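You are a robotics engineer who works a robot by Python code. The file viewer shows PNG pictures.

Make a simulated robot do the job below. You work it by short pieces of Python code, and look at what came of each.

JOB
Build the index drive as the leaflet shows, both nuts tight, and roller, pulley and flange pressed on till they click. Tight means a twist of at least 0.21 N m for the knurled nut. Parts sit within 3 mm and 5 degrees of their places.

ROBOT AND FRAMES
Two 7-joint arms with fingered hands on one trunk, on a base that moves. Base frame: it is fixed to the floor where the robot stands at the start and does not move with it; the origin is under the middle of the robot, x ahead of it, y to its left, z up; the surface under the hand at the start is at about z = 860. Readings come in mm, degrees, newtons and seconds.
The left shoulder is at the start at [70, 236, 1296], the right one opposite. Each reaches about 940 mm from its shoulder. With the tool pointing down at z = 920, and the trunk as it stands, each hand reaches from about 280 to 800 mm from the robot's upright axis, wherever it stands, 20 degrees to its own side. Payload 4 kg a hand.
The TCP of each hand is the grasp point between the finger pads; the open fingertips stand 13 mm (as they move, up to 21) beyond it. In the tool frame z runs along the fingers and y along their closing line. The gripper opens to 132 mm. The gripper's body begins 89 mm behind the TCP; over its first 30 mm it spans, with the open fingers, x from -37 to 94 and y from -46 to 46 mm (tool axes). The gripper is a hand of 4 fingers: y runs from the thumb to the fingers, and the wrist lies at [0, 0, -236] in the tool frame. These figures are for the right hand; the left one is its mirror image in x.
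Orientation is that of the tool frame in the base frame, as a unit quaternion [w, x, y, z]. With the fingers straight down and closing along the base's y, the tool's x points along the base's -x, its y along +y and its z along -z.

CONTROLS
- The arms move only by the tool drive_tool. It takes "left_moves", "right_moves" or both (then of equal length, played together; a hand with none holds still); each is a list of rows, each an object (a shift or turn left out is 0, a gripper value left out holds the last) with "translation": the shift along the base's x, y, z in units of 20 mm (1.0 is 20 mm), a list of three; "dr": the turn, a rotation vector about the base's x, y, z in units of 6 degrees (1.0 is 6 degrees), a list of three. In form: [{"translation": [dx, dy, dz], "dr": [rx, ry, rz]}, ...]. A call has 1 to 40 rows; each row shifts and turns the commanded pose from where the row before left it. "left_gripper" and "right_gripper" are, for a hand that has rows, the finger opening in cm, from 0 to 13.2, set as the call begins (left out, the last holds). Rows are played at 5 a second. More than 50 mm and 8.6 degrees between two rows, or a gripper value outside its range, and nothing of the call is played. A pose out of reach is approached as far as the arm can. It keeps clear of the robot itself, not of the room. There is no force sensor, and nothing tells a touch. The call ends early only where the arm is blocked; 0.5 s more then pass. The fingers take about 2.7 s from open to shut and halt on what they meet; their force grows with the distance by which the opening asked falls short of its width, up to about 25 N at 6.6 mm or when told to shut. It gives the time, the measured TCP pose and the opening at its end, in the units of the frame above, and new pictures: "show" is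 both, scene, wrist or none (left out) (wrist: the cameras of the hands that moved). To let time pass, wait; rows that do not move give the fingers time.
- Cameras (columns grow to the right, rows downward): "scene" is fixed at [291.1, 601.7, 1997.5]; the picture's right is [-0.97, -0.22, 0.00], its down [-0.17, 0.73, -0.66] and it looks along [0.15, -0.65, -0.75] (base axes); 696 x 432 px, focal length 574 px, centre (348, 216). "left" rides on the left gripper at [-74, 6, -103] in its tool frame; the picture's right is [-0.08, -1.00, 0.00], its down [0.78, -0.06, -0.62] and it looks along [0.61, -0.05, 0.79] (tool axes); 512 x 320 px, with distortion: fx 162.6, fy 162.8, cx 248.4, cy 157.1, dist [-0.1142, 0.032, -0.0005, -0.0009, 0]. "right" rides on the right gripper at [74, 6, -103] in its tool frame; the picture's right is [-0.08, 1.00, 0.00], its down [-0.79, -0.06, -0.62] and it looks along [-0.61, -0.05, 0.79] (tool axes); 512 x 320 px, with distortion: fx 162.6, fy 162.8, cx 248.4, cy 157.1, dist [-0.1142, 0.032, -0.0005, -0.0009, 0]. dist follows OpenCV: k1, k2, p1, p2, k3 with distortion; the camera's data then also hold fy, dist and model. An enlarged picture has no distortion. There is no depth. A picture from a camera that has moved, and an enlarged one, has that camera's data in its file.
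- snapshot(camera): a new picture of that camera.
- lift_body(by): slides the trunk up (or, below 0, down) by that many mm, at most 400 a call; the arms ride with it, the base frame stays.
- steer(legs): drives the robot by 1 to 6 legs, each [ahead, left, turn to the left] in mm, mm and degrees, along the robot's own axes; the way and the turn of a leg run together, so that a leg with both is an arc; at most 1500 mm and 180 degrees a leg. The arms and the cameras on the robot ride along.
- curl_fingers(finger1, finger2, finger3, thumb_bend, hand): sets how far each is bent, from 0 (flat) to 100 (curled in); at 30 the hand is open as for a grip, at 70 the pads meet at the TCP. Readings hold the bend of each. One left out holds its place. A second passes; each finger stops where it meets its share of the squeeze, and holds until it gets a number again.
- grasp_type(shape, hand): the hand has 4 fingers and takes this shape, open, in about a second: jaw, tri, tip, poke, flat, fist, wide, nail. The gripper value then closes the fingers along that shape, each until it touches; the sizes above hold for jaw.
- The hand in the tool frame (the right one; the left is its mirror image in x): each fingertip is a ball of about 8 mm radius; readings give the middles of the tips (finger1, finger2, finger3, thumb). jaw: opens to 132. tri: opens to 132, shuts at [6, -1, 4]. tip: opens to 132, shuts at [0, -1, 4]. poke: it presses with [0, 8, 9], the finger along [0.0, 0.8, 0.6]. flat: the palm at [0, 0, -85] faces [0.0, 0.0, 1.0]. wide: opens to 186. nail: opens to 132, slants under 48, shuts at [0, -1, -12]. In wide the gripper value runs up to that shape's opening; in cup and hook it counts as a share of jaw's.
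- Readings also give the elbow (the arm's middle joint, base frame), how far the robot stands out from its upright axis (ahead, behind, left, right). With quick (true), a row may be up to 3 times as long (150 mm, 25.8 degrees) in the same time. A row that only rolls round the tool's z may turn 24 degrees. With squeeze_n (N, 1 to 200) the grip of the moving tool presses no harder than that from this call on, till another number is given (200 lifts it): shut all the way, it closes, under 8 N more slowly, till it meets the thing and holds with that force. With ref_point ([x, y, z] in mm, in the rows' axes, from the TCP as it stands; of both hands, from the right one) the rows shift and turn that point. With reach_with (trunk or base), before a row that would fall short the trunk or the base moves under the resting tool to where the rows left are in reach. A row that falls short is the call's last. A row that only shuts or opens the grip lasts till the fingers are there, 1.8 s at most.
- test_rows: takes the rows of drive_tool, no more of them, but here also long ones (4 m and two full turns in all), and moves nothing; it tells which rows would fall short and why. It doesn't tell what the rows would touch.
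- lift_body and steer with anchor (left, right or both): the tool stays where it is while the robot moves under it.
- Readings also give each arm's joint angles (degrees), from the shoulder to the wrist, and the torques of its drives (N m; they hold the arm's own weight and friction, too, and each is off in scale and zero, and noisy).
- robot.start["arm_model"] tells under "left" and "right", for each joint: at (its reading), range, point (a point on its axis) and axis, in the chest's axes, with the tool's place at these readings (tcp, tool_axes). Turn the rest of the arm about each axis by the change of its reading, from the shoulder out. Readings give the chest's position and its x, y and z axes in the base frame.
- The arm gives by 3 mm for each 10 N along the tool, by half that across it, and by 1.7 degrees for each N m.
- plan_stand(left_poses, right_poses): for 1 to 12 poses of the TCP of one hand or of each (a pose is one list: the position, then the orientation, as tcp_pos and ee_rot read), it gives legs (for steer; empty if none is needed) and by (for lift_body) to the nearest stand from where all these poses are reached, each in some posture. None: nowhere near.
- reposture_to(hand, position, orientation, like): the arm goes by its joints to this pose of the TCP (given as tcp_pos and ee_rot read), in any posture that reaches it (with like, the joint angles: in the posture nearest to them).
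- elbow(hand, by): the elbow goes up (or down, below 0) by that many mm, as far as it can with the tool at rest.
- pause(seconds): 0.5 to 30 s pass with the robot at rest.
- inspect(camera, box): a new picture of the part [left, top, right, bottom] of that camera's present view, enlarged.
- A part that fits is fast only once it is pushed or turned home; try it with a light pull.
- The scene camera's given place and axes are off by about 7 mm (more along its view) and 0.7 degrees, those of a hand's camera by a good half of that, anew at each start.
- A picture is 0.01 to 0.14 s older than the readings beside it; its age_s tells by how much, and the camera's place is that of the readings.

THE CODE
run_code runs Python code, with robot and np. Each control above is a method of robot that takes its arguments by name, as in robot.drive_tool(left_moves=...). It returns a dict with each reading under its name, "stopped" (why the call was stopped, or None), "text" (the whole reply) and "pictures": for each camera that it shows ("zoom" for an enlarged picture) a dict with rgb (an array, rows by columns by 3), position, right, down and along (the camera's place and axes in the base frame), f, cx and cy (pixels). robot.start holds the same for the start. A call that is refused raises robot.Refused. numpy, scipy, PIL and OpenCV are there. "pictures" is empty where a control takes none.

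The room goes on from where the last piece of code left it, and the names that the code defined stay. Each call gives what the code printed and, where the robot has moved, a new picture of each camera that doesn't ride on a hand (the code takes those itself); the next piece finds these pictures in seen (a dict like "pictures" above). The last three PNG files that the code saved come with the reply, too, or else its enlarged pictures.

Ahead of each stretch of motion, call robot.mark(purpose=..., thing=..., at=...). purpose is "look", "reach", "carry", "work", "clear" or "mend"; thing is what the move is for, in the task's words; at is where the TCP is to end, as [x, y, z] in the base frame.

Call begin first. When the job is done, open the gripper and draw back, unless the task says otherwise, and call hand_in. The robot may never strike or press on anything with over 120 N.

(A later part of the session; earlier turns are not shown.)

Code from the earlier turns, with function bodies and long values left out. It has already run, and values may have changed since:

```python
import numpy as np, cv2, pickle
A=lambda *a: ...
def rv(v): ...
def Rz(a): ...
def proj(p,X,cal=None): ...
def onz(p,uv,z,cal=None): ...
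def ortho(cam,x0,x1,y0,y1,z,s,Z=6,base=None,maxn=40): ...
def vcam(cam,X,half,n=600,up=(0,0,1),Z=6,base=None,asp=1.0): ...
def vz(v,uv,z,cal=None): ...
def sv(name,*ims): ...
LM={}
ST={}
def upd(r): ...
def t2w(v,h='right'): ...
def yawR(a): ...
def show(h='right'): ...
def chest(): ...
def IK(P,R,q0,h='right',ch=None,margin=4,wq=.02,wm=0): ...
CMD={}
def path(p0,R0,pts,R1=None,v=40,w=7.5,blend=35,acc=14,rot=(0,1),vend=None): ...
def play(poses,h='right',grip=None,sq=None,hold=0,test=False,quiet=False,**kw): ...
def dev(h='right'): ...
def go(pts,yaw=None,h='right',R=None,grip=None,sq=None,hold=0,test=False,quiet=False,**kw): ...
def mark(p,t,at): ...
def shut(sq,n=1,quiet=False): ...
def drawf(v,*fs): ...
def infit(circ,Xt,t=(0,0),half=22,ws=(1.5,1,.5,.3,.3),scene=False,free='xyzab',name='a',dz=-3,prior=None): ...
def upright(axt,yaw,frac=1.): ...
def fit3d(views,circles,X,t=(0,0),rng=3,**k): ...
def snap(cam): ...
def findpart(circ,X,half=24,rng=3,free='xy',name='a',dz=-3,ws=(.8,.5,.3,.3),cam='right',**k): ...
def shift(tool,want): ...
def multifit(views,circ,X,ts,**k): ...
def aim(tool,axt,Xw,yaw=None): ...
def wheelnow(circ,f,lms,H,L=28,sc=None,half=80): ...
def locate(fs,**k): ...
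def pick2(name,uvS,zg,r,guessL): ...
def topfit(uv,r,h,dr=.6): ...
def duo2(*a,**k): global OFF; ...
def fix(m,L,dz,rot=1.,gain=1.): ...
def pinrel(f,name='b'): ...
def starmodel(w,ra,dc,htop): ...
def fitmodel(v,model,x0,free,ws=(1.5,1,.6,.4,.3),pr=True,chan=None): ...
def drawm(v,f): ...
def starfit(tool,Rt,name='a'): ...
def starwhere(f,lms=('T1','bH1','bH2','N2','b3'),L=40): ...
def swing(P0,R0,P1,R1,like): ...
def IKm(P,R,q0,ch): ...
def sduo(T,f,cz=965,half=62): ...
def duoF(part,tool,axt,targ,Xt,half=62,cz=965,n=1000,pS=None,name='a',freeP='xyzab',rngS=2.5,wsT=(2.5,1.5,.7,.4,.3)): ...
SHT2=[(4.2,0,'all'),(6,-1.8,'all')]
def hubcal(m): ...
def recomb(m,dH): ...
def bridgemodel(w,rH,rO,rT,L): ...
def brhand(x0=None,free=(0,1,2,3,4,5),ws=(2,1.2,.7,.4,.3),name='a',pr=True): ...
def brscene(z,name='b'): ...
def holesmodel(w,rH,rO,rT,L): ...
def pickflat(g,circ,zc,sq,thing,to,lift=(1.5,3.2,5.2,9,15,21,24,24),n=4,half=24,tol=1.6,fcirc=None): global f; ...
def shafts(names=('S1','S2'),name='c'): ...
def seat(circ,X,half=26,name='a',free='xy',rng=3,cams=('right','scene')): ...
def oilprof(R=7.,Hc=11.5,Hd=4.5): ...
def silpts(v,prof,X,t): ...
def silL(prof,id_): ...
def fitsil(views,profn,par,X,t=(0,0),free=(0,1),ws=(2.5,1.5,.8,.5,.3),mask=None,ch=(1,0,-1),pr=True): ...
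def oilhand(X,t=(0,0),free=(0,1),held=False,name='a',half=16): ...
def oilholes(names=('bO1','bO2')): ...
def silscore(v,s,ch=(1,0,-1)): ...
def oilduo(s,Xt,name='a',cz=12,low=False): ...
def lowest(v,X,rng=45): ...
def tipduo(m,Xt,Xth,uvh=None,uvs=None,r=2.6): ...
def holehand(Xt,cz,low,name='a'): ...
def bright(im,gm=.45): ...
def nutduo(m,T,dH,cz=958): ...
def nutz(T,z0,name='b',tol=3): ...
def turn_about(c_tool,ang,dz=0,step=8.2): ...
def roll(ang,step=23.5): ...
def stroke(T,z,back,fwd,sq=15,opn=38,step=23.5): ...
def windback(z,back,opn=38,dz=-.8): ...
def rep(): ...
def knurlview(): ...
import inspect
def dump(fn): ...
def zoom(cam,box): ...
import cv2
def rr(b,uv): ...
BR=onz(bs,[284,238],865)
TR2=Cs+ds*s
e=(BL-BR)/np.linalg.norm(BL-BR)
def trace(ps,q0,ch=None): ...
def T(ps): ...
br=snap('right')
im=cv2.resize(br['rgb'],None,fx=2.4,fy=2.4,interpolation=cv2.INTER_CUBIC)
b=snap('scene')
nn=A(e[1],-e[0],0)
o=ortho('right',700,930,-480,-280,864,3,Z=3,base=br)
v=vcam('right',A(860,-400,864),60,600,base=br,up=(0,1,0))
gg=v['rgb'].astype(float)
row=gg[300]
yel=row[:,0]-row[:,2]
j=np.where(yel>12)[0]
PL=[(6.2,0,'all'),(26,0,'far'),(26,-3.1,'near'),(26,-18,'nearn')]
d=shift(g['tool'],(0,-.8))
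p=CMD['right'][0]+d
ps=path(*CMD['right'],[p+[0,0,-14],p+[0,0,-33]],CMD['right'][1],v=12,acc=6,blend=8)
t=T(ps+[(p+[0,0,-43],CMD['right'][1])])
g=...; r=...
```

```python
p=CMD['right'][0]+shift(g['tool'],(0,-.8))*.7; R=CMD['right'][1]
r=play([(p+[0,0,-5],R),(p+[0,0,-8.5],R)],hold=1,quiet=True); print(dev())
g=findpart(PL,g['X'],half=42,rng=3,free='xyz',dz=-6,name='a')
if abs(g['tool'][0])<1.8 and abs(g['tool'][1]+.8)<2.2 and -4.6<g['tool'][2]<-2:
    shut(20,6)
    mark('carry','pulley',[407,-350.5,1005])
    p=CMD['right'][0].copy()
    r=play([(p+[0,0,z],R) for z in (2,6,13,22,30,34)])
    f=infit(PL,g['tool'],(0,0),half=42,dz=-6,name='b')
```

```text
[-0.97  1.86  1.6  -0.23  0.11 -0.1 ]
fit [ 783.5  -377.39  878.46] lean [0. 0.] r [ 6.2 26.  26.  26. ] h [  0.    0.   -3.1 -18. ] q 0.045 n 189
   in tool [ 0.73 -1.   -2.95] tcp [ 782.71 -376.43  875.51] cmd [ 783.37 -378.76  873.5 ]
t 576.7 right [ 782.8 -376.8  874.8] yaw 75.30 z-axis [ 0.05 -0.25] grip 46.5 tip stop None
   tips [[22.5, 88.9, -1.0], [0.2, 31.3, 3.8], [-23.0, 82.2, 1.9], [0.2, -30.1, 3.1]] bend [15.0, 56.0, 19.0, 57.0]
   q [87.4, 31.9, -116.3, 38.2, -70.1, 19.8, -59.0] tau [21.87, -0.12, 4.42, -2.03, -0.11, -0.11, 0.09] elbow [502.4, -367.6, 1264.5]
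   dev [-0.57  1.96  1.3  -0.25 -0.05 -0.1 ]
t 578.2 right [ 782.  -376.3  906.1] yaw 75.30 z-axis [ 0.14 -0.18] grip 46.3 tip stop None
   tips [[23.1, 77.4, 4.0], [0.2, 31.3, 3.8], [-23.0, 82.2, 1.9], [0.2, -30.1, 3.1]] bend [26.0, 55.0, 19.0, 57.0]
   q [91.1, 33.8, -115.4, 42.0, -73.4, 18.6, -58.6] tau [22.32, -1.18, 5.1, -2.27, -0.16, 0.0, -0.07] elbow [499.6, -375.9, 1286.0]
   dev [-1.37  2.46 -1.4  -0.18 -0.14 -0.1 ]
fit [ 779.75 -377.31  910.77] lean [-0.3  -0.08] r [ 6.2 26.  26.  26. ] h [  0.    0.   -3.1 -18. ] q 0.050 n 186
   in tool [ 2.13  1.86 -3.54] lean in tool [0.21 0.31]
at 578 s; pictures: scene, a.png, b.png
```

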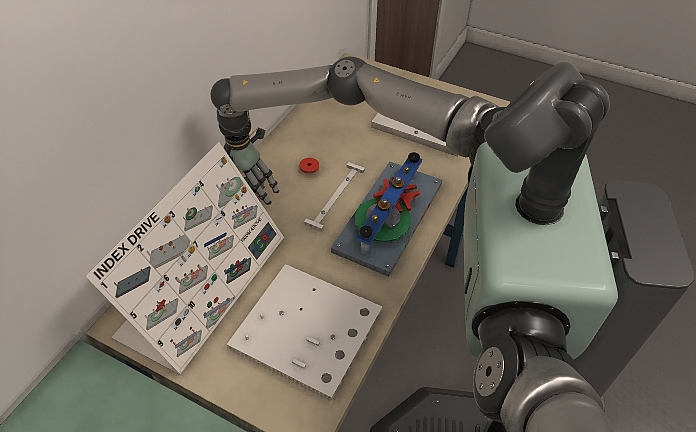

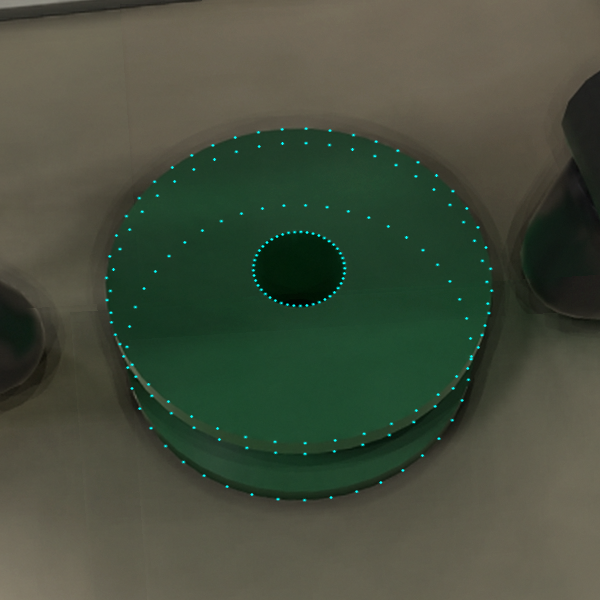

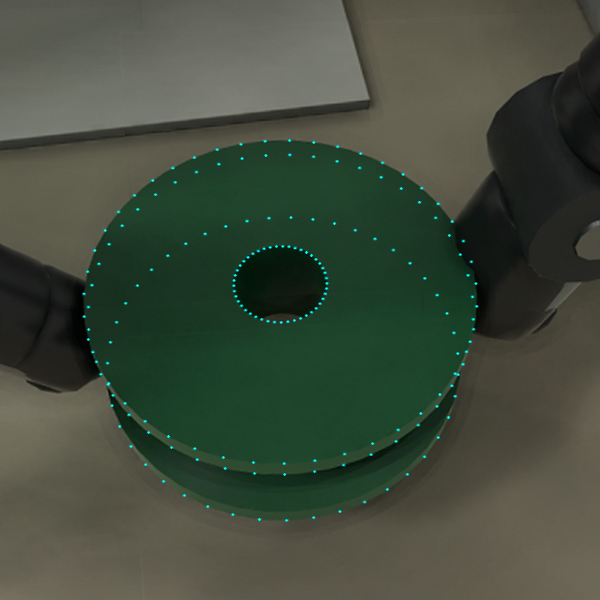

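```python
shafts()
r=robot.lift_body(by=125); upd(r)
for h in CMD: CMD[h]=(CMD[h][0]+[0,0,125],CMD[h][1])
show(); print(dev())
f=infit(PL,f['tool'],(0,0),half=42,dz=-6,name='b')
R=upright(f['axt'],75.4); ptop=LM['S1']+[0,0,18+14]; pt=ptop-R@f['tool']-[0,0,1.5]; print(pt)
ps=path(*CMD['right'],[A(470,-355,1018),pt],R,v=40,acc=10)
t=T(ps); print(t)
if 'every row' in t and abs(f['tool'][0])<3.5:
    r=play(ps,hold=1)
    m=duoF(PL,f['tool'],f['axt'],SHT2,LM['S1'],half=62,cz=978)
```

```text
fit [ 407.26 -350.25  968.  ] lean [0. 0.] r [4.25] h [0.] q 0.056 n 75
fit [ 385.88 -433.22  968.  ] lean [0. 0.] r [4.25] h [0.] q 0.039 n 77
t 580.3 right [ 782.4 -376.7 1031.3] yaw 75.30 z-axis [-0.02 -0.16] grip 7.8 tip stop None
   tips [[22.5, 101.9, -12.0], [0.0, 11.5, 4.9], [-23.0, 96.8, -6.9], [-0.6, -14.7, 3.3]] bend [2.0, 67.0, 5.0, 68.0]
   q [91.4, 33.9, -115.7, 42.2, -73.3, 18.9, -58.5] tau [22.68, -0.74, 5.61, -2.02, -0.25, -0.18, 0.0] elbow [501.3, -377.5, 1408.9]
[-0.97  2.06 -1.2  -0.16  0.02 -0.1 ]
fit [ 781.12 -375.52 1036.44] lean [ 1.94 -0.04] r [ 6.2 26.  26.  26. ] h [  0.    0.   -3.1 -18. ] q 0.109 n 76
   in tool [-0.95  0.8  -3.48] lean in tool [-0.26 -1.94]
[ 407.91 -351.39  995.05]
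every row is in reach
t 583.7 right [ 407.  -348.3  994.8] yaw 75.46 z-axis [ 2.   -0.34] grip 0.0 tip stop None
   tips [[23.2, 77.6, 3.3], [-0.3, 4.6, 5.0], [-23.1, 76.5, 3.9], [-0.6, -6.4, 2.9]] bend [27.0, 72.0, 27.0, 71.0]
   q [83.6, 87.0, -110.6, 137.6, -70.3, -21.6, -22.4] tau [4.57, 1.01, 6.22, 3.07, -0.02, 0.05, -0.19] elbow [260.9, -577.1, 1400.4]
   dev [-0.91  3.09 -0.25 -0.1  -0.06  0.06]
 hand part  fit [ 407.48 -352.98 1000.25] lean [ 3.35 -2.21] r [ 6.2 26.  26.  26. ] h [  0.    0.   -3.1 -18. ] q 0.127 n 89
 hand targetfit [ 407.05 -351.96  969.16] lean [0. 0.] r [4.2 6. ] h [ 0.  -1.8] q 0.069 n 148
 scene part fit [ 410.8  -356.4   999.09] lean [ 3.35 -2.21] r [ 6.2 26.  26.  26. ] h [  0.    0.   -3.1 -18. ] q 0.110 n 103
 D hand [ 0.42 -1.01 31.09] scene [ 3.54 -6.14 31.09] both [ 1.39 -2.79 33.89] lean [ 3.35 -2.21] tool [ 2.74 -1.85 -3.99]
at 584 s; pictures: scene, c.png, b.png, a.png
```

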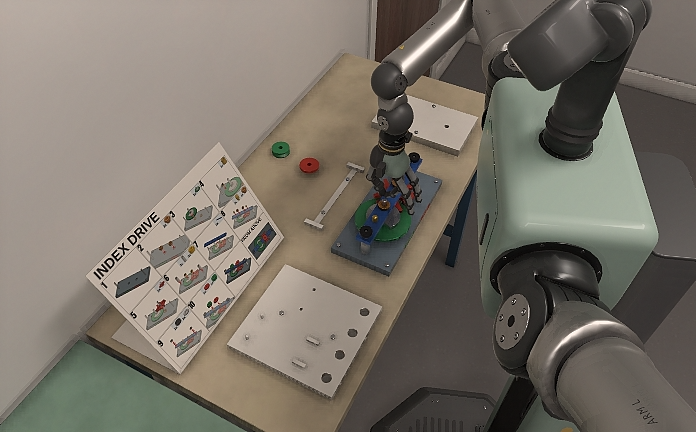

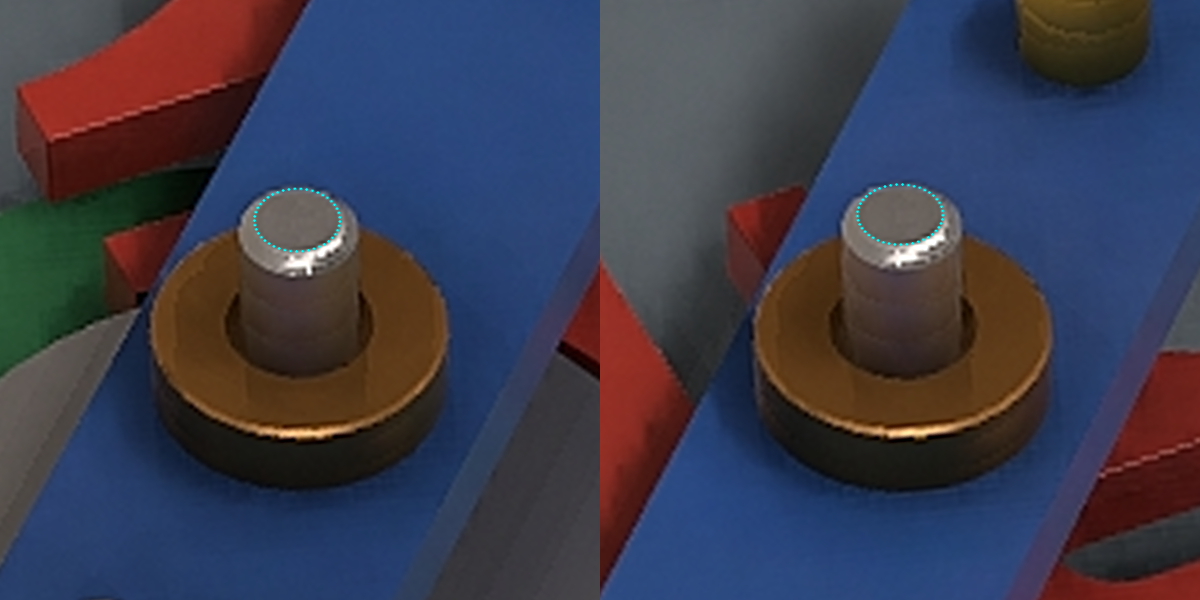

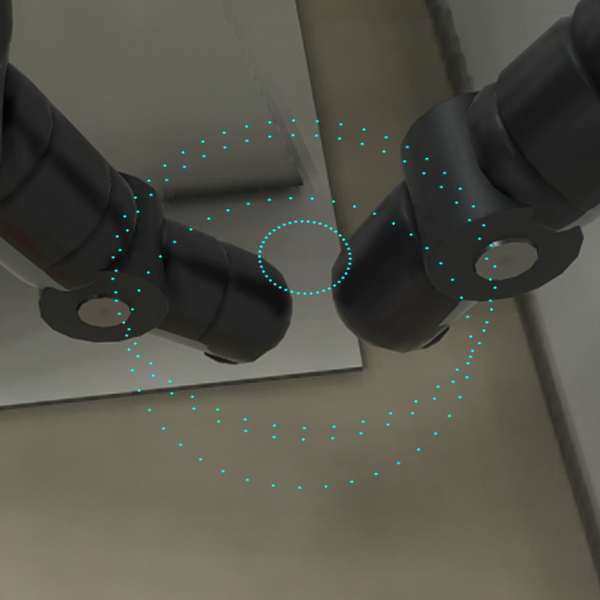

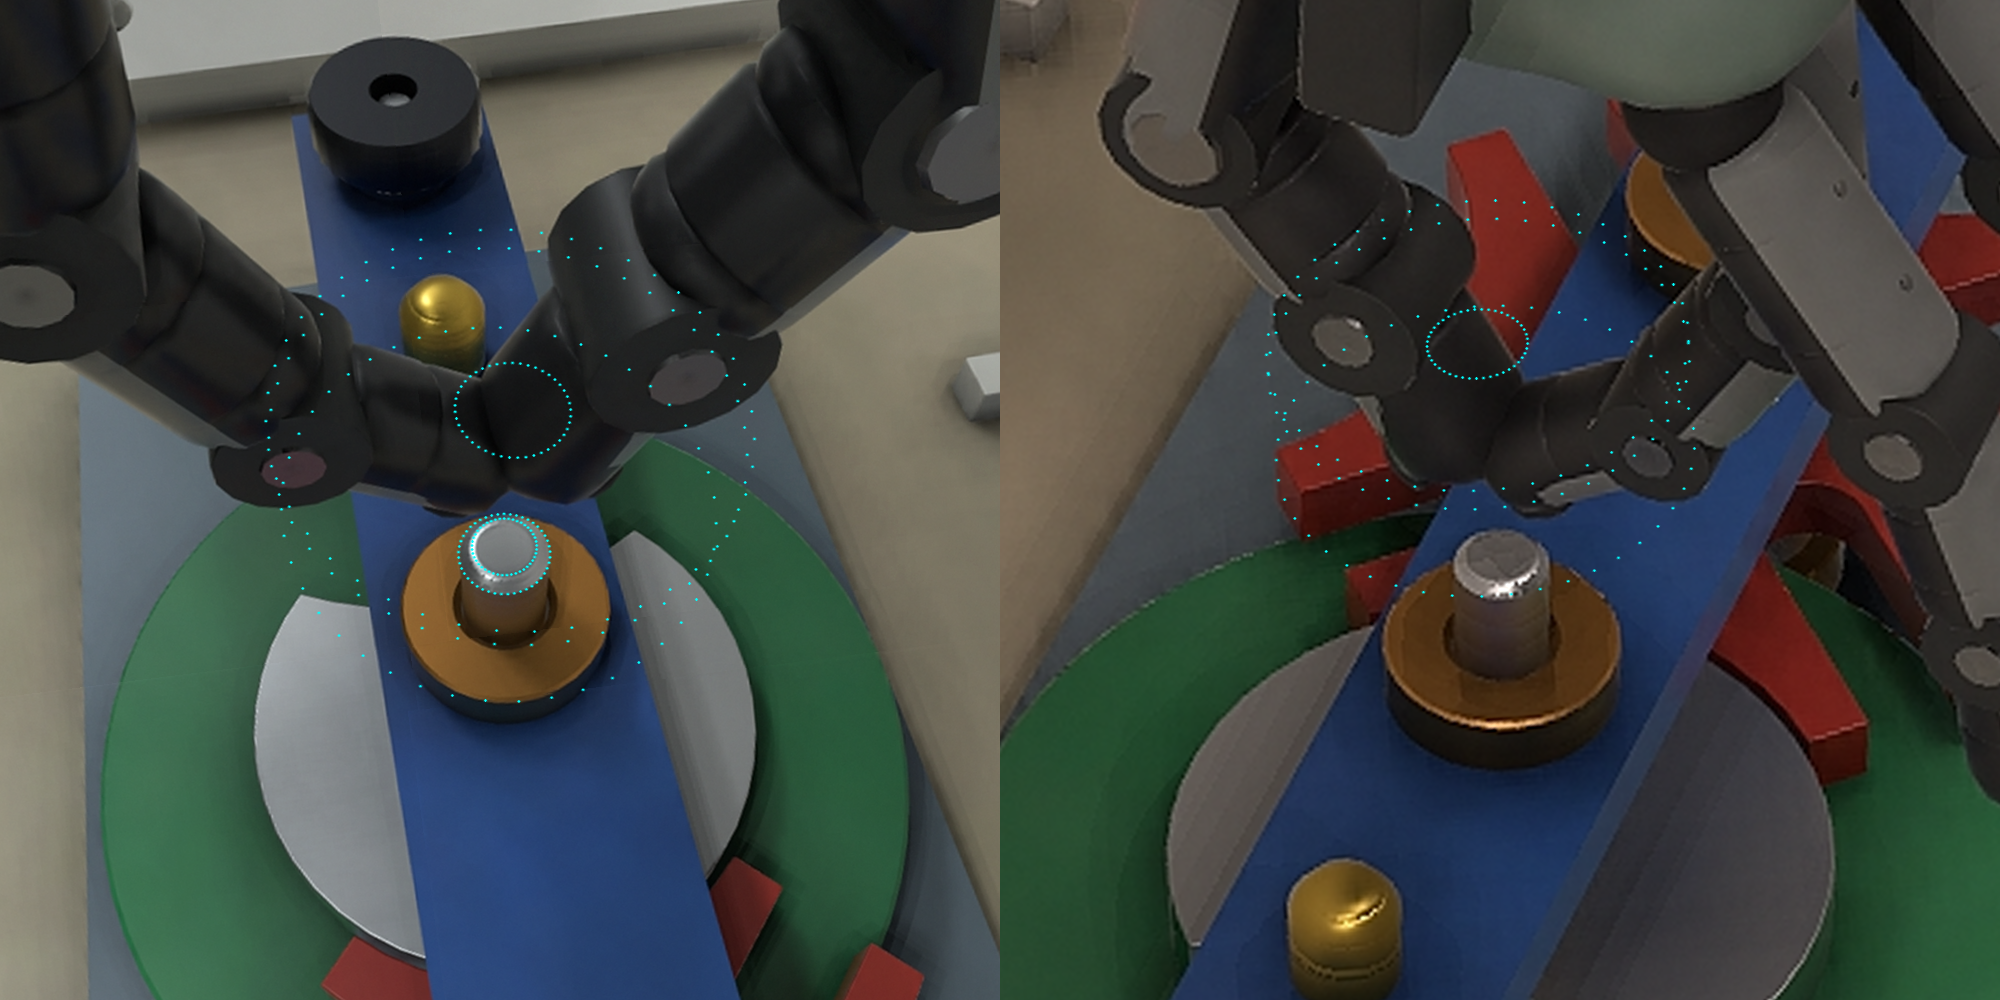

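```python
bs=snap('scene'); X=onz(bs,[281,147],880); print(X)
v=vcam('scene',X+[0,0,-6],45,700,base=bs); fp=fit3d([v],PL,X,free='xy',rng=5,ws=(1.5,.8,.4,.3))
vs=vcam('scene',A(648,-522,875),45,700,base=bs); FL=[(6.2,0,'all'),(27.7,0,'far'),(28,-8,'near')]
fs=fit3d([vs],FL,A(647.4,-520,880),free='xy',rng=3,ws=(1.5,.8,.4,.3))
sv('a',drawf(v,fp),drawf(vs,fs))
print('from back edge',86.3-(fp['X']-A(783.9,-378.7,880))@nn, 'from axis',np.hypot(*(fp['X'][:2]-ST['robot x, y, heading'][:2])))
qe=A(88,40,-105,50,-80,13,-69)
for z in (1000,1020,1040):
    o=IK(A(fp['X'][0],fp['X'][1],z),yawR(75.4),qe); print(z,np.round(o[0]),round(float(o[1]),1))
for z in (880,920,960,1000):
    o=IK(A(647.4,-520,z),yawR(75.4),qe); print('flange',z,np.round(o[0]),round(float(o[1]),1))
```

```text
[ 746.17 -572.09  880.  ]
fit [ 746.73 -569.52  880.  ] lean [0. 0.] r [ 6.2 26.  26.  26. ] h [  0.    0.   -3.1 -18. ] q 0.106 n 184
fit [ 647.34 -519.98  880.  ] lean [0. 0.] r [ 6.2 27.7 28. ] h [ 0.  0. -8.] q 0.069 n 154
from back edge 74.06729953661184 from axis 864.735410446861
1000 [  83.   36. -143.   17.  -57.   50.  -69.] 7.5
1020 [  85.   36. -143.   18.  -60.   50.  -71.] 6.5
1040 [  88.   36. -143.   18.  -63.   49.  -74.] 6.0
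flange 880 [  70.   57. -105.   55.  -58.    9.  -67.] 0.0
flange 920 [  76.   60. -106.   61.  -62.    7.  -66.] 0.0
flange 960 [  81.   63. -105.   65.  -67.    6.  -66.] 0.0
flange 1000 [  86.   65. -105.   69.  -72.    5.  -65.] 0.0
at 584 s; pictures: a.png
```

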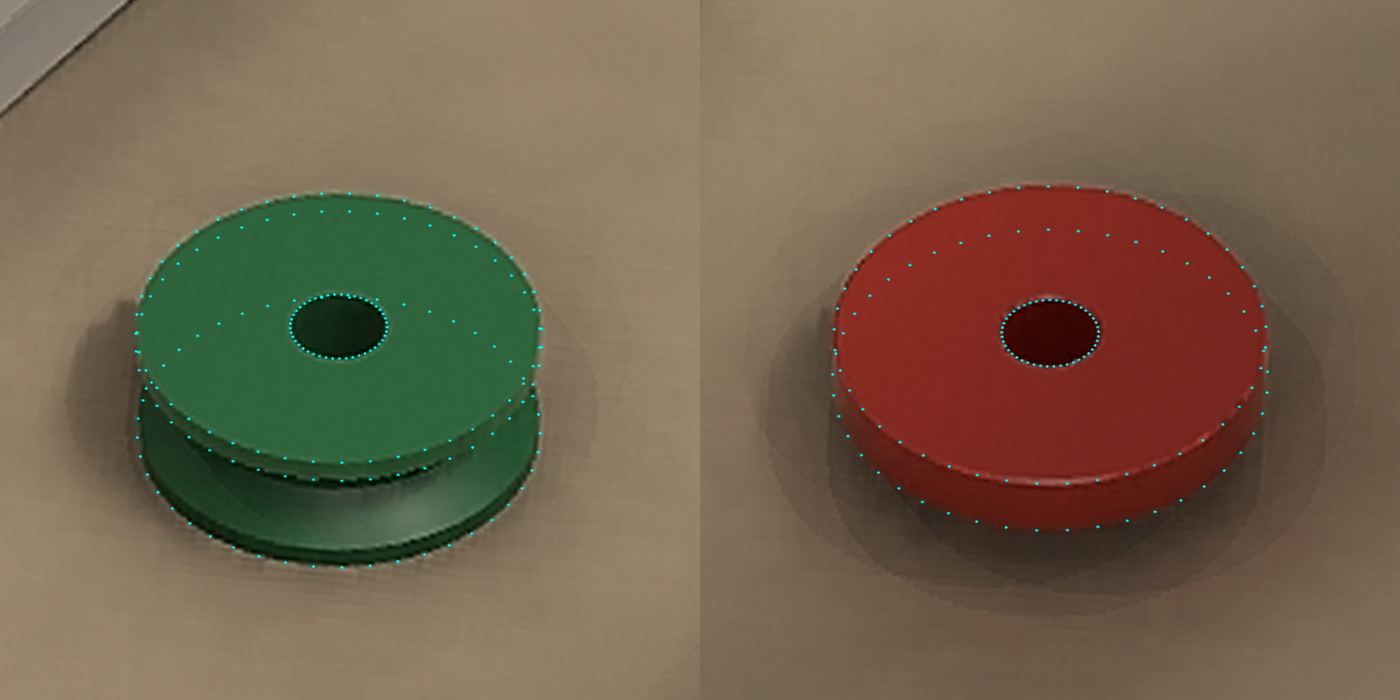

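```python
c0,Rc=chest(); print(c0,ST['trunk travel left (down, up)'],ST['robot x, y, heading'],ST['right_joint angles'])
qs=A(*ST['right_joint angles']); res=[]
for dx in (0,20,40):
  for dy in (0,-30,-60):
    for a in (0,8,16):
        ch2=(c0+[dx,dy,0],Rz(a)@Rc); ch3=(c0+[dx,dy,35],Rz(a)@Rc)
        o1=IK(A(750,-572,1030),yawR(75.4),qe,ch=ch2); o2=IK(A(407,-350.5,997),yawR(75.4),qs,ch=ch3); o3=IK(A(407,-350.5,997),yawR(75.4),qs,ch=ch2)
        print(dx,dy,a,'pulley',np.round(o1[0][:6]),round(float(o1[1]),1),'| S1 +35',np.round(o2[0][:6]),round(float(o2[1]),1),'| q4',round(o3[0][3]))
```

```text
[  85.7  -11.7 1416. ] [-897.0, 43.0] [84.2, -13.8, 6.0] [83.6, 87.0, -110.6, 137.6, -70.3, -21.6, -22.4]
0 0 0 pulley [  87.   36. -143.   18.  -61.   50.] 8.9 | S1 +35 [  80.   84. -113.  131.  -65.  -22.] 0.0 | q4 135
0 0 8 pulley [  89.   50. -139.   24.  -64.   44.] 0.0 | S1 +35 [  79.   97. -116.  135.  -61.  -24.] 0.0 | q4 139
0 0 16 pulley [  87.   65. -120.   27.  -73.   28.] 0.0 | S1 +35 [  78.  111. -119.  136.  -57.  -25.] 0.0 | q4 140
0 -30 0 pulley [  90.   36. -143.   24.  -61.   47.] 0.1 | S1 +35 [  79.   78. -113.  133.  -66.  -23.] 0.0 | q4 137
0 -30 8 pulley [  88.   53. -117.   29.  -74.   24.] 0.0 | S1 +35 [  79.   91. -116.  137.  -62.  -26.] 0.0 | q4 140
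0 -30 16 pulley [  88.   70. -109.   39.  -75.   16.] 0.0 | S1 +35 [  78.  105. -120.  139.  -58.  -27.] 0.0 | q4 140
0 -60 0 pulley [  89.   38. -126.   26.  -71.   32.] 0.0 | S1 +35 [  79.   72. -112.  134.  -67.  -25.] 0.0 | q4 139
0 -60 8 pulley [  88.   57. -109.   40.  -76.   15.] 0.0 | S1 +35 [  78.   85. -115.  138.  -64.  -28.] 0.0 | q4 140
0 -60 16 pulley [  88.   72. -107.   49.  -76.   12.] 0.0 | S1 +35 [ 106.  103. -143.  140.  -66.  -30.] 2.8 | q4 140
20 0 0 pulley [  90.   40. -140.   25.  -63.   44.] 0.0 | S1 +35 [  79.   86. -114.  134.  -64.  -24.] 0.0 | q4 138
20 0 8 pulley [  88.   57. -116.   30.  -74.   24.] 0.0 | S1 +35 [  78.   99. -117.  137.  -60.  -26.] 0.0 | q4 140
20 0 16 pulley [  87.   73. -110.   39.  -75.   17.] 0.0 | S1 +35 [  77.  113. -121.  138.  -55.  -26.] 0.0 | q4 140
20 -30 0 pulley [  88.   43. -120.   28.  -73.   27.] 0.0 | S1 +35 [  79.   80. -114.  136.  -65.  -26.] 0.0 | q4 140
20 -30 8 pulley [  88.   61. -109.   41.  -76.   15.] 0.0 | S1 +35 [  78.   93. -117.  139.  -61.  -28.] 0.0 | q4 140
20 -30 16 pulley [  88.   76. -107.   49.  -76.   12.] 0.0 | S1 +35 [ 115.  123. -143.  140.  -80.  -32.] 1.6 | q4 140
20 -60 0 pulley [  88.   46. -110.   38.  -76.   16.] 0.0 | S1 +35 [  78.   74. -113.  137.  -67.  -27.] 0.0 | q4 140
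20 -60 8 pulley [  88.   63. -106.   50.  -76.   11.] 0.0 | S1 +35 [ 42.  87. -81. 140. -65. -30.] 3.1 | q4 140
20 -60 16 pulley [  89.   77. -105.   57.  -76.    9.] 0.0 | S1 +35 [ 103.  105. -143.  140.  -65.  -31.] 13.2 | q4 140
40 0 0 pulley [  88.   47. -118.   29.  -74.   25.] 0.0 | S1 +35 [  79.   88. -115.  137.  -63.  -26.] 0.0 | q4 140
40 0 8 pulley [  88.   65. -109.   42.  -75.   15.] 0.0 | S1 +35 [  78.  102. -119.  139.  -58.  -28.] 0.0 | q4 140
40 0 16 pulley [  88.   79. -107.   49.  -75.   12.] 0.0 | S1 +35 [  95.  123. -132.  140.  -66.  -30.] 0.1 | q4 140
40 -30 0 pulley [  88.   51. -109.   40.  -76.   15.] 0.0 | S1 +35 [  78.   82. -115.  139.  -65.  -28.] 0.0 | q4 140
40 -30 8 pulley [  89.   67. -107.   51.  -76.   11.] 0.0 | S1 +35 [ 103.   98. -143.  140.  -63.  -30.] 6.1 | q4 140
40 -30 16 pulley [  89.   81. -106.   57.  -76.    9.] 0.0 | S1 +35 [ 114.  127. -142.  140.  -80.  -33.] 10.4 | q4 140
40 -60 0 pulley [  89.   53. -106.   49.  -76.   11.] 0.0 | S1 +35 [  77.   75. -114.  140.  -67.  -30.] 0.0 | q4 140
40 -60 8 pulley [  89.   68. -105.   58.  -76.    8.] 0.0 | S1 +35 [-30.  73.  -2. 140. -80. -33.] 11.7 | q4 140
40 -60 16 pulley [  89.   82. -105.   64.  -76.    7.] 0.0 | S1 +35 [ 101.  108. -143.  140.  -62.  -31.] 22.9 | q4 140
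at 584 s; pictures: none, as the robot has not moved
```

```python
mark('reach','flange',[647,-520,880])
r=robot.grasp_type(shape='jaw',hand='right'); upd(r)
p0,R0=CMD['right']
ps=path(p0,R0,[A(500,-416,1000),A(647.4,-521,950),A(647.4,-521,912)],yawR(75.4),v=42,blend=30)
t=T(ps); print(t)
if 'every row' in t:
    r=play(ps,grip=76,hold=1)
    g=findpart(FL,A(647.4,-520,879),half=42,rng=5,free='xyz',dz=-6,name='a',rfree=(0,),hfree=(2,))
    br=snap('right'); v=vcam('right',A(747,-570,872),40,700,base=br); fp=fit3d([v],PL,A(747,-570,879),free='xyz',rng=5); sv('b',drawf(v,fp),drawf(v))
```

```text
every row is in reach
t 587.6 right [ 645.9 -518.8  911.9] yaw 75.53 z-axis [ 0.16 -0.02] grip 75.5 jaw stop None
   tips [[23.9, 45.7, 4.7], [-0.5, 45.8, 4.7], [-22.7, 45.4, 4.7], [-0.9, -47.9, 4.3]] bend [47.0, 47.0, 47.0, 47.0]
   q [80.3, 60.8, -115.0, 64.4, -57.1, 9.4, -62.0] tau [15.41, 2.35, 6.57, -1.05, -0.07, -0.27, -0.02] elbow [394.6, -506.3, 1370.6]
   dev [-1.5   2.2  -0.1  -0.02 -0.16  0.13]
fit [ 648.71 -519.57  877.19] lean [0. 0.] r [ 6.26 27.7  28.  ] h [ 0.    0.   -7.44] q 0.030 n 155
   in tool [ 0.15 -3.39 34.56] tcp [ 645.36 -518.6   911.74] cmd [ 647.4 -521.   912. ]
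fit [ 748.39 -568.28  877.25] lean [0. 0.] r [ 6.2 26.  26.  26. ] h [  0.    0.   -3.1 -18. ] q 0.046 n 188
at 588 s; pictures: scene, a.png, b.png
```

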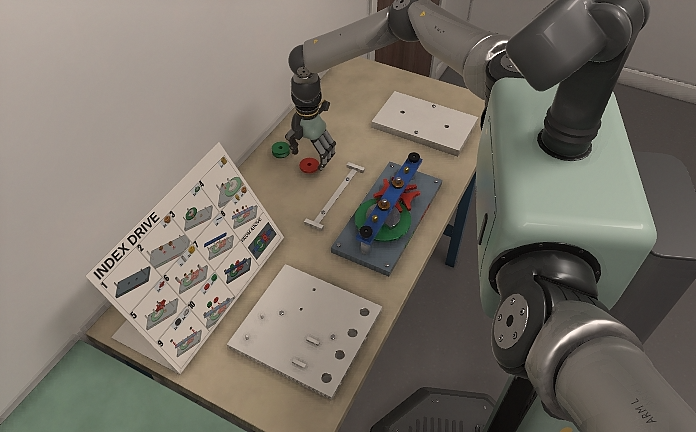

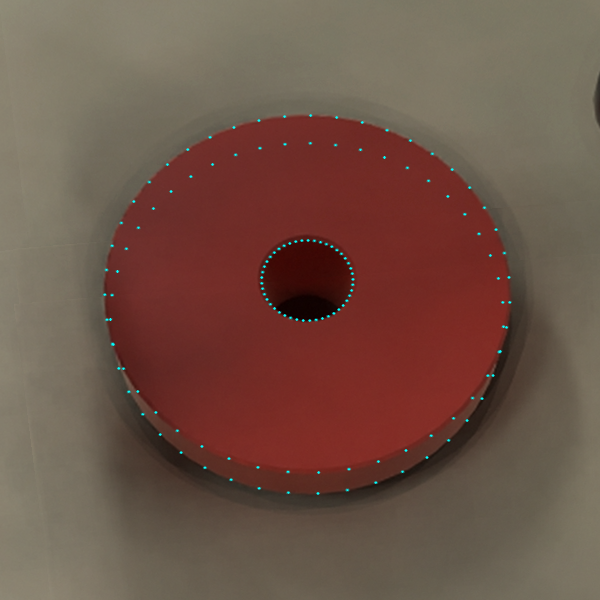

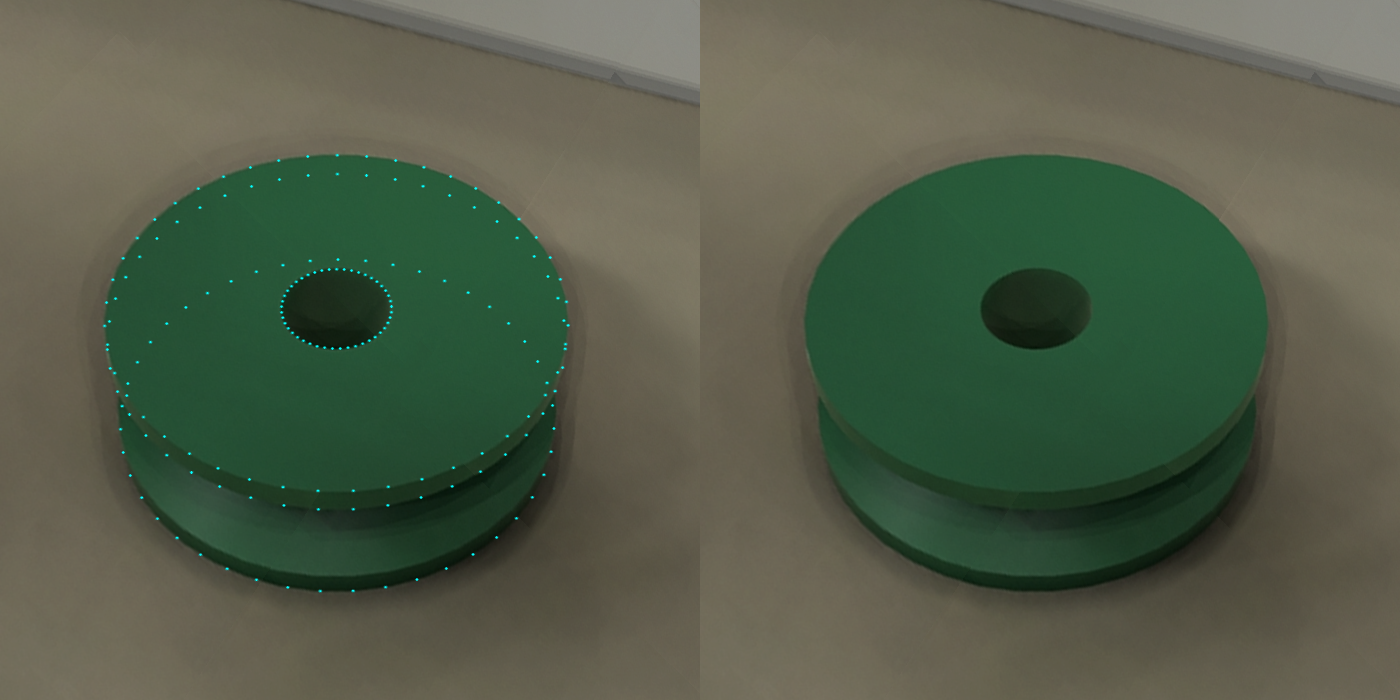

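```python
FL=[(6.25,-.35,'all'),(28,-.6,'far'),(27.3,0,'near'),(28,-7.5,'near')]
g=findpart(FL,g['X'],half=42,rng=2,free='xyz',dz=-6,name='a')
d=shift(g['tool'],(0,-1.2)); p=CMD['right'][0]+d; R=CMD['right'][1]; dz=g['tool'][2]
r=go([p+[0,0,-14],p+[0,0,-dz-.3]],v=12,acc=6,blend=8,hold=1)
g=findpart(FL,g['X'],half=42,rng=3,free='xyz',dz=-6,name='b')
```

```text
fit [ 648.73 -519.55  877.38] lean [0. 0.] r [ 6.25 28.   27.3  28.  ] h [-0.35 -0.6   0.   -7.5 ] q 0.048 n 185
   in tool [ 0.12 -3.4  34.37] tcp [ 645.36 -518.6   911.74] cmd [ 647.4 -521.   912. ]
t 588.9 right [ 648.3 -518.2  877.6] yaw 75.37 z-axis [0.02 0.16] grip 75.5 jaw stop None
   tips [[23.9, 45.7, 4.7], [-0.5, 45.8, 4.7], [-22.7, 45.4, 4.7], [-0.9, -47.9, 4.3]] bend [47.0, 47.0, 47.0, 47.0]
   q [75.4, 57.0, -115.0, 58.6, -53.2, 11.3, -62.2] tau [16.24, 4.19, 5.98, -0.8, 0.01, -0.14, -0.08] elbow [405.9, -492.8, 1348.8]
   dev [-1.2   3.47  0.27  0.16 -0.02 -0.03]
fit [ 647.42 -520.86  877.75] lean [0. 0.] r [ 6.25 28.   27.3  28.  ] h [-0.35 -0.6   0.   -7.5 ] q 0.047 n 195
   in tool [ 1.85 -1.68 -0.41] tcp [ 646.26 -518.64  877.34] cmd [ 649.5  -521.67  877.33]
at 589 s; pictures: scene, a.png, b.png
```

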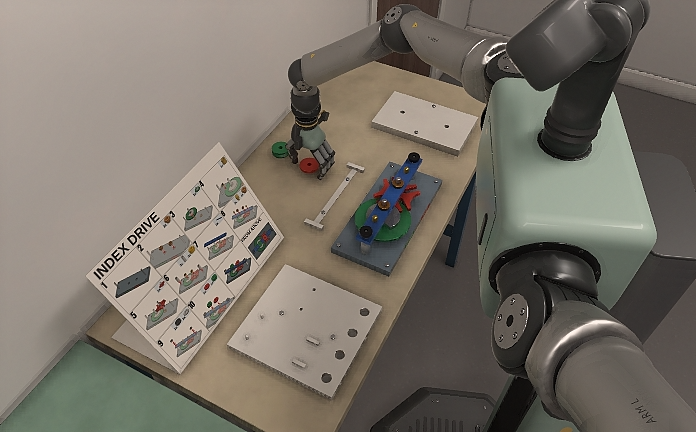

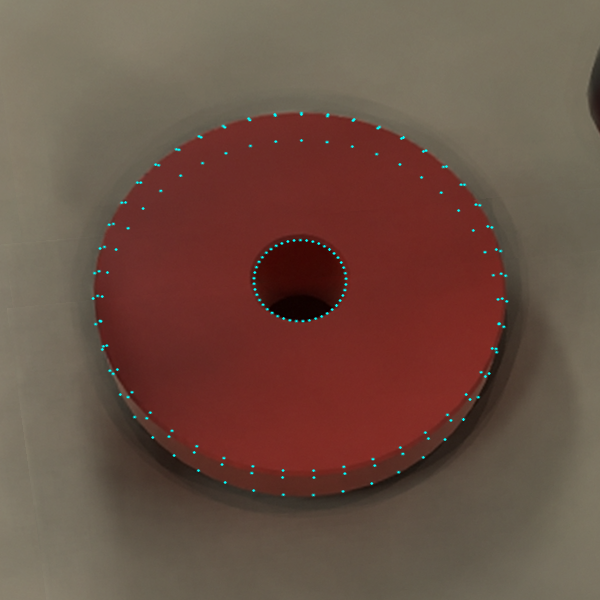

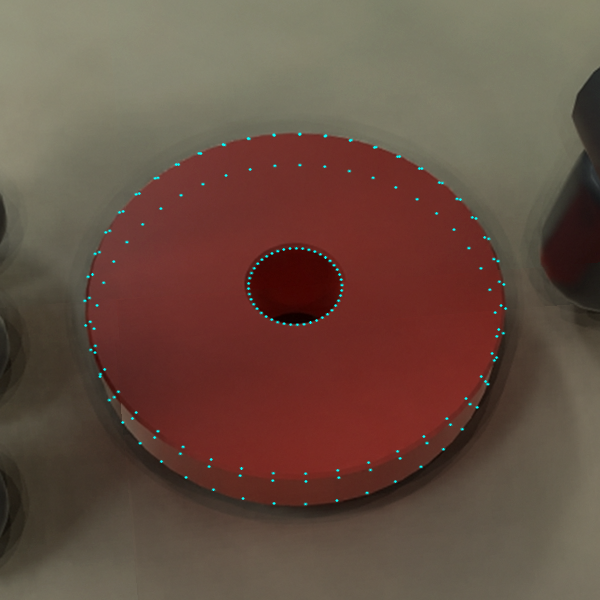

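```python
p=CMD['right'][0]+shift(g['tool'],(0,-1.2))*1.15+[0,0,.5]; R=CMD['right'][1]
r=play([(p,R)],grip=65,hold=1,quiet=True)
g=findpart(FL,g['X'],half=42,rng=3,free='xyz',dz=-6,name='a')
if abs(g['tool'][0])<1.3 and abs(g['tool'][1]+1.2)<2 and -1.2<g['tool'][2]<1.2:
    shut(12,7)
    f0=infit(FL,g['tool'],(0,0),half=42,dz=-6,name='a')
    mark('carry','flange',[386,-433,1000])
    r=play([(p+[0,0,z],R) for z in (2,6,13,22,30,34)])
    f=infit(FL,f0['tool'],(0,0),half=42,dz=-6,name='b')
```

```text
fit [ 648.79 -519.6   877.73] lean [0. 0.] r [ 6.25 28.   27.3  28.  ] h [-0.35 -0.6   0.   -7.5 ] q 0.035 n 198
   in tool [-0.29 -0.54  1.05] tcp [ 648.19 -519.74  878.77] cmd [ 649.5  -523.87  877.83]
t 591.7 right [ 648.8 -520.4  878.5] yaw 75.37 z-axis [0.02 0.16] grip 45.7 jaw stop None
   tips [[23.6, 24.5, 5.2], [-0.5, 34.4, 5.5], [-23.3, 24.7, 5.1], [0.4, -34.7, 3.2]] bend [60.0, 54.0, 60.0, 55.0]
   q [75.5, 57.0, -115.1, 58.3, -53.3, 11.5, -62.5] tau [15.21, 3.86, 5.52, -1.38, -0.04, -0.13, -0.06] elbow [405.9, -492.8, 1348.8]
   dev [-0.7   3.47  0.67  0.16 -0.02 -0.03]
fit [ 648.27 -519.59  878.04] lean [-0.3   0.21] r [ 6.25 28.   27.3  28.  ] h [-0.35 -0.6   0.   -7.5 ] q 0.043 n 187
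   in tool [-0.11  0.13  0.54] lean in tool [-0.18  0.3 ]
t 593.2 right [ 648.6 -521.2  912.2] yaw 75.37 z-axis [0.09 0.07] grip 45.4 jaw stop None
   tips [[23.6, 24.5, 5.2], [-0.5, 34.4, 5.5], [-23.3, 24.7, 5.1], [0.4, -34.7, 3.2]] bend [60.0, 54.0, 60.0, 55.0]
   q [79.8, 60.2, -114.3, 63.0, -57.6, 9.7, -62.7] tau [15.06, 1.67, 6.94, -1.65, -0.17, 0.02, -0.09] elbow [399.4, -505.0, 1368.8]
   dev [-0.9   2.67  0.37  0.07 -0.09 -0.03]
fit [ 648.1  -521.02  912.31] lean [-0.31  0.26] r [ 6.25 28.   27.3  28.  ] h [-0.35 -0.6   0.   -7.5 ] q 0.036 n 180
   in tool [-0.06  0.05  0.53] lean in tool [-0.2   0.32]
at 593 s; pictures: scene, a.png, b.png
```

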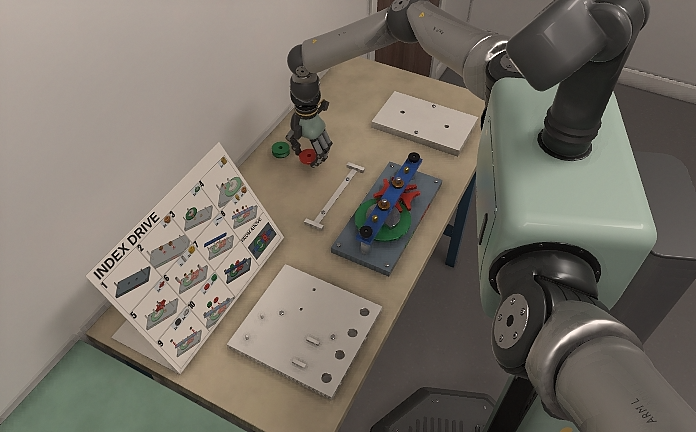

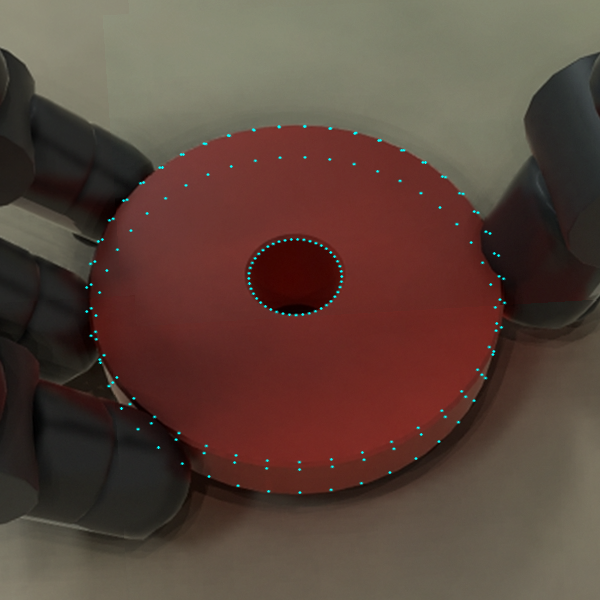

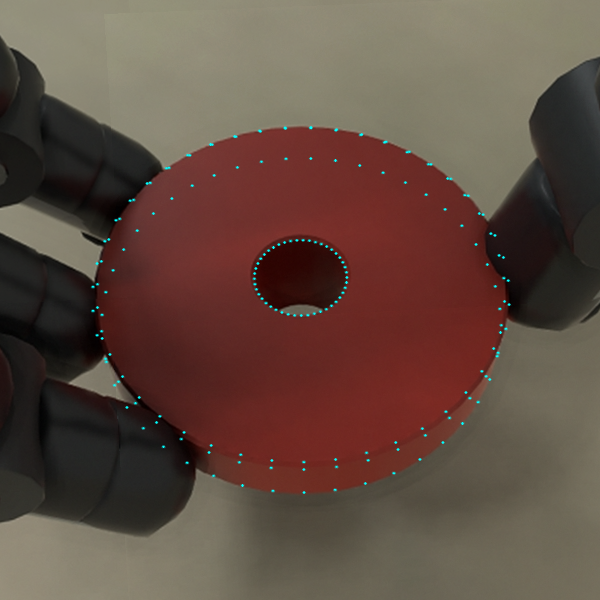

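```python
R=upright(f['axt'],75.4); ptop=LM['S2']+[0,0,18+14]; pt=ptop-R@f['tool']-[0,0,1.]; print(pt)
p0=CMD['right'][0]
ps=path(*CMD['right'],[p0+[-10,3,45],A(470,-461,1012),pt],R,v=36,acc=9)
t=T(ps); print(t)
if 'every row' in t:
    r=play(ps,hold=1)
    if abs(ST['right_grip_width']-45.4)<2:
        f=infit(FL,f['tool'],(0,0),half=42,dz=-6,name='b')
        b=snap('right'); vh=vcam('right',A(372,-483,965),75,1000,base=b); vs=vcam('scene',LM['S2']+[0,0,14],55,1000); sv('a',drawf(vh,f),drawf(vs,f))
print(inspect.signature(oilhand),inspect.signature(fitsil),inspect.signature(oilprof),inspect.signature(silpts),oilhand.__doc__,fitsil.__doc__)
```

```text
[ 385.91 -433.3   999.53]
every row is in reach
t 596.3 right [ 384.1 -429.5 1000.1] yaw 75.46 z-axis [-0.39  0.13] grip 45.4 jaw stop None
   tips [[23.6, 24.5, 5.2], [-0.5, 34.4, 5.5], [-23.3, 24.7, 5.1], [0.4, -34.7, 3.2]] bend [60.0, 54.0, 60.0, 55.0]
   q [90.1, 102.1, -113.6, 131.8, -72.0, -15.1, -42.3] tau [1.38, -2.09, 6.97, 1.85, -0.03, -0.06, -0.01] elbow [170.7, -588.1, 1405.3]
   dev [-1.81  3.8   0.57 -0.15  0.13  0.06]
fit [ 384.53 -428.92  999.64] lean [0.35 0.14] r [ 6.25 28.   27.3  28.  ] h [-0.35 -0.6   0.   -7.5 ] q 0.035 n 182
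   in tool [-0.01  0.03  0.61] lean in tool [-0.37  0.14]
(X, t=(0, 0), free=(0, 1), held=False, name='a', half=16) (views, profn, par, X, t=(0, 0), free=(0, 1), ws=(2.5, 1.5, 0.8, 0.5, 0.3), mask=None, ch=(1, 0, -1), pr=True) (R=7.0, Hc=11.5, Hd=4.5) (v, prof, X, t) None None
at 596 s; pictures: scene, b.png, a.png
```

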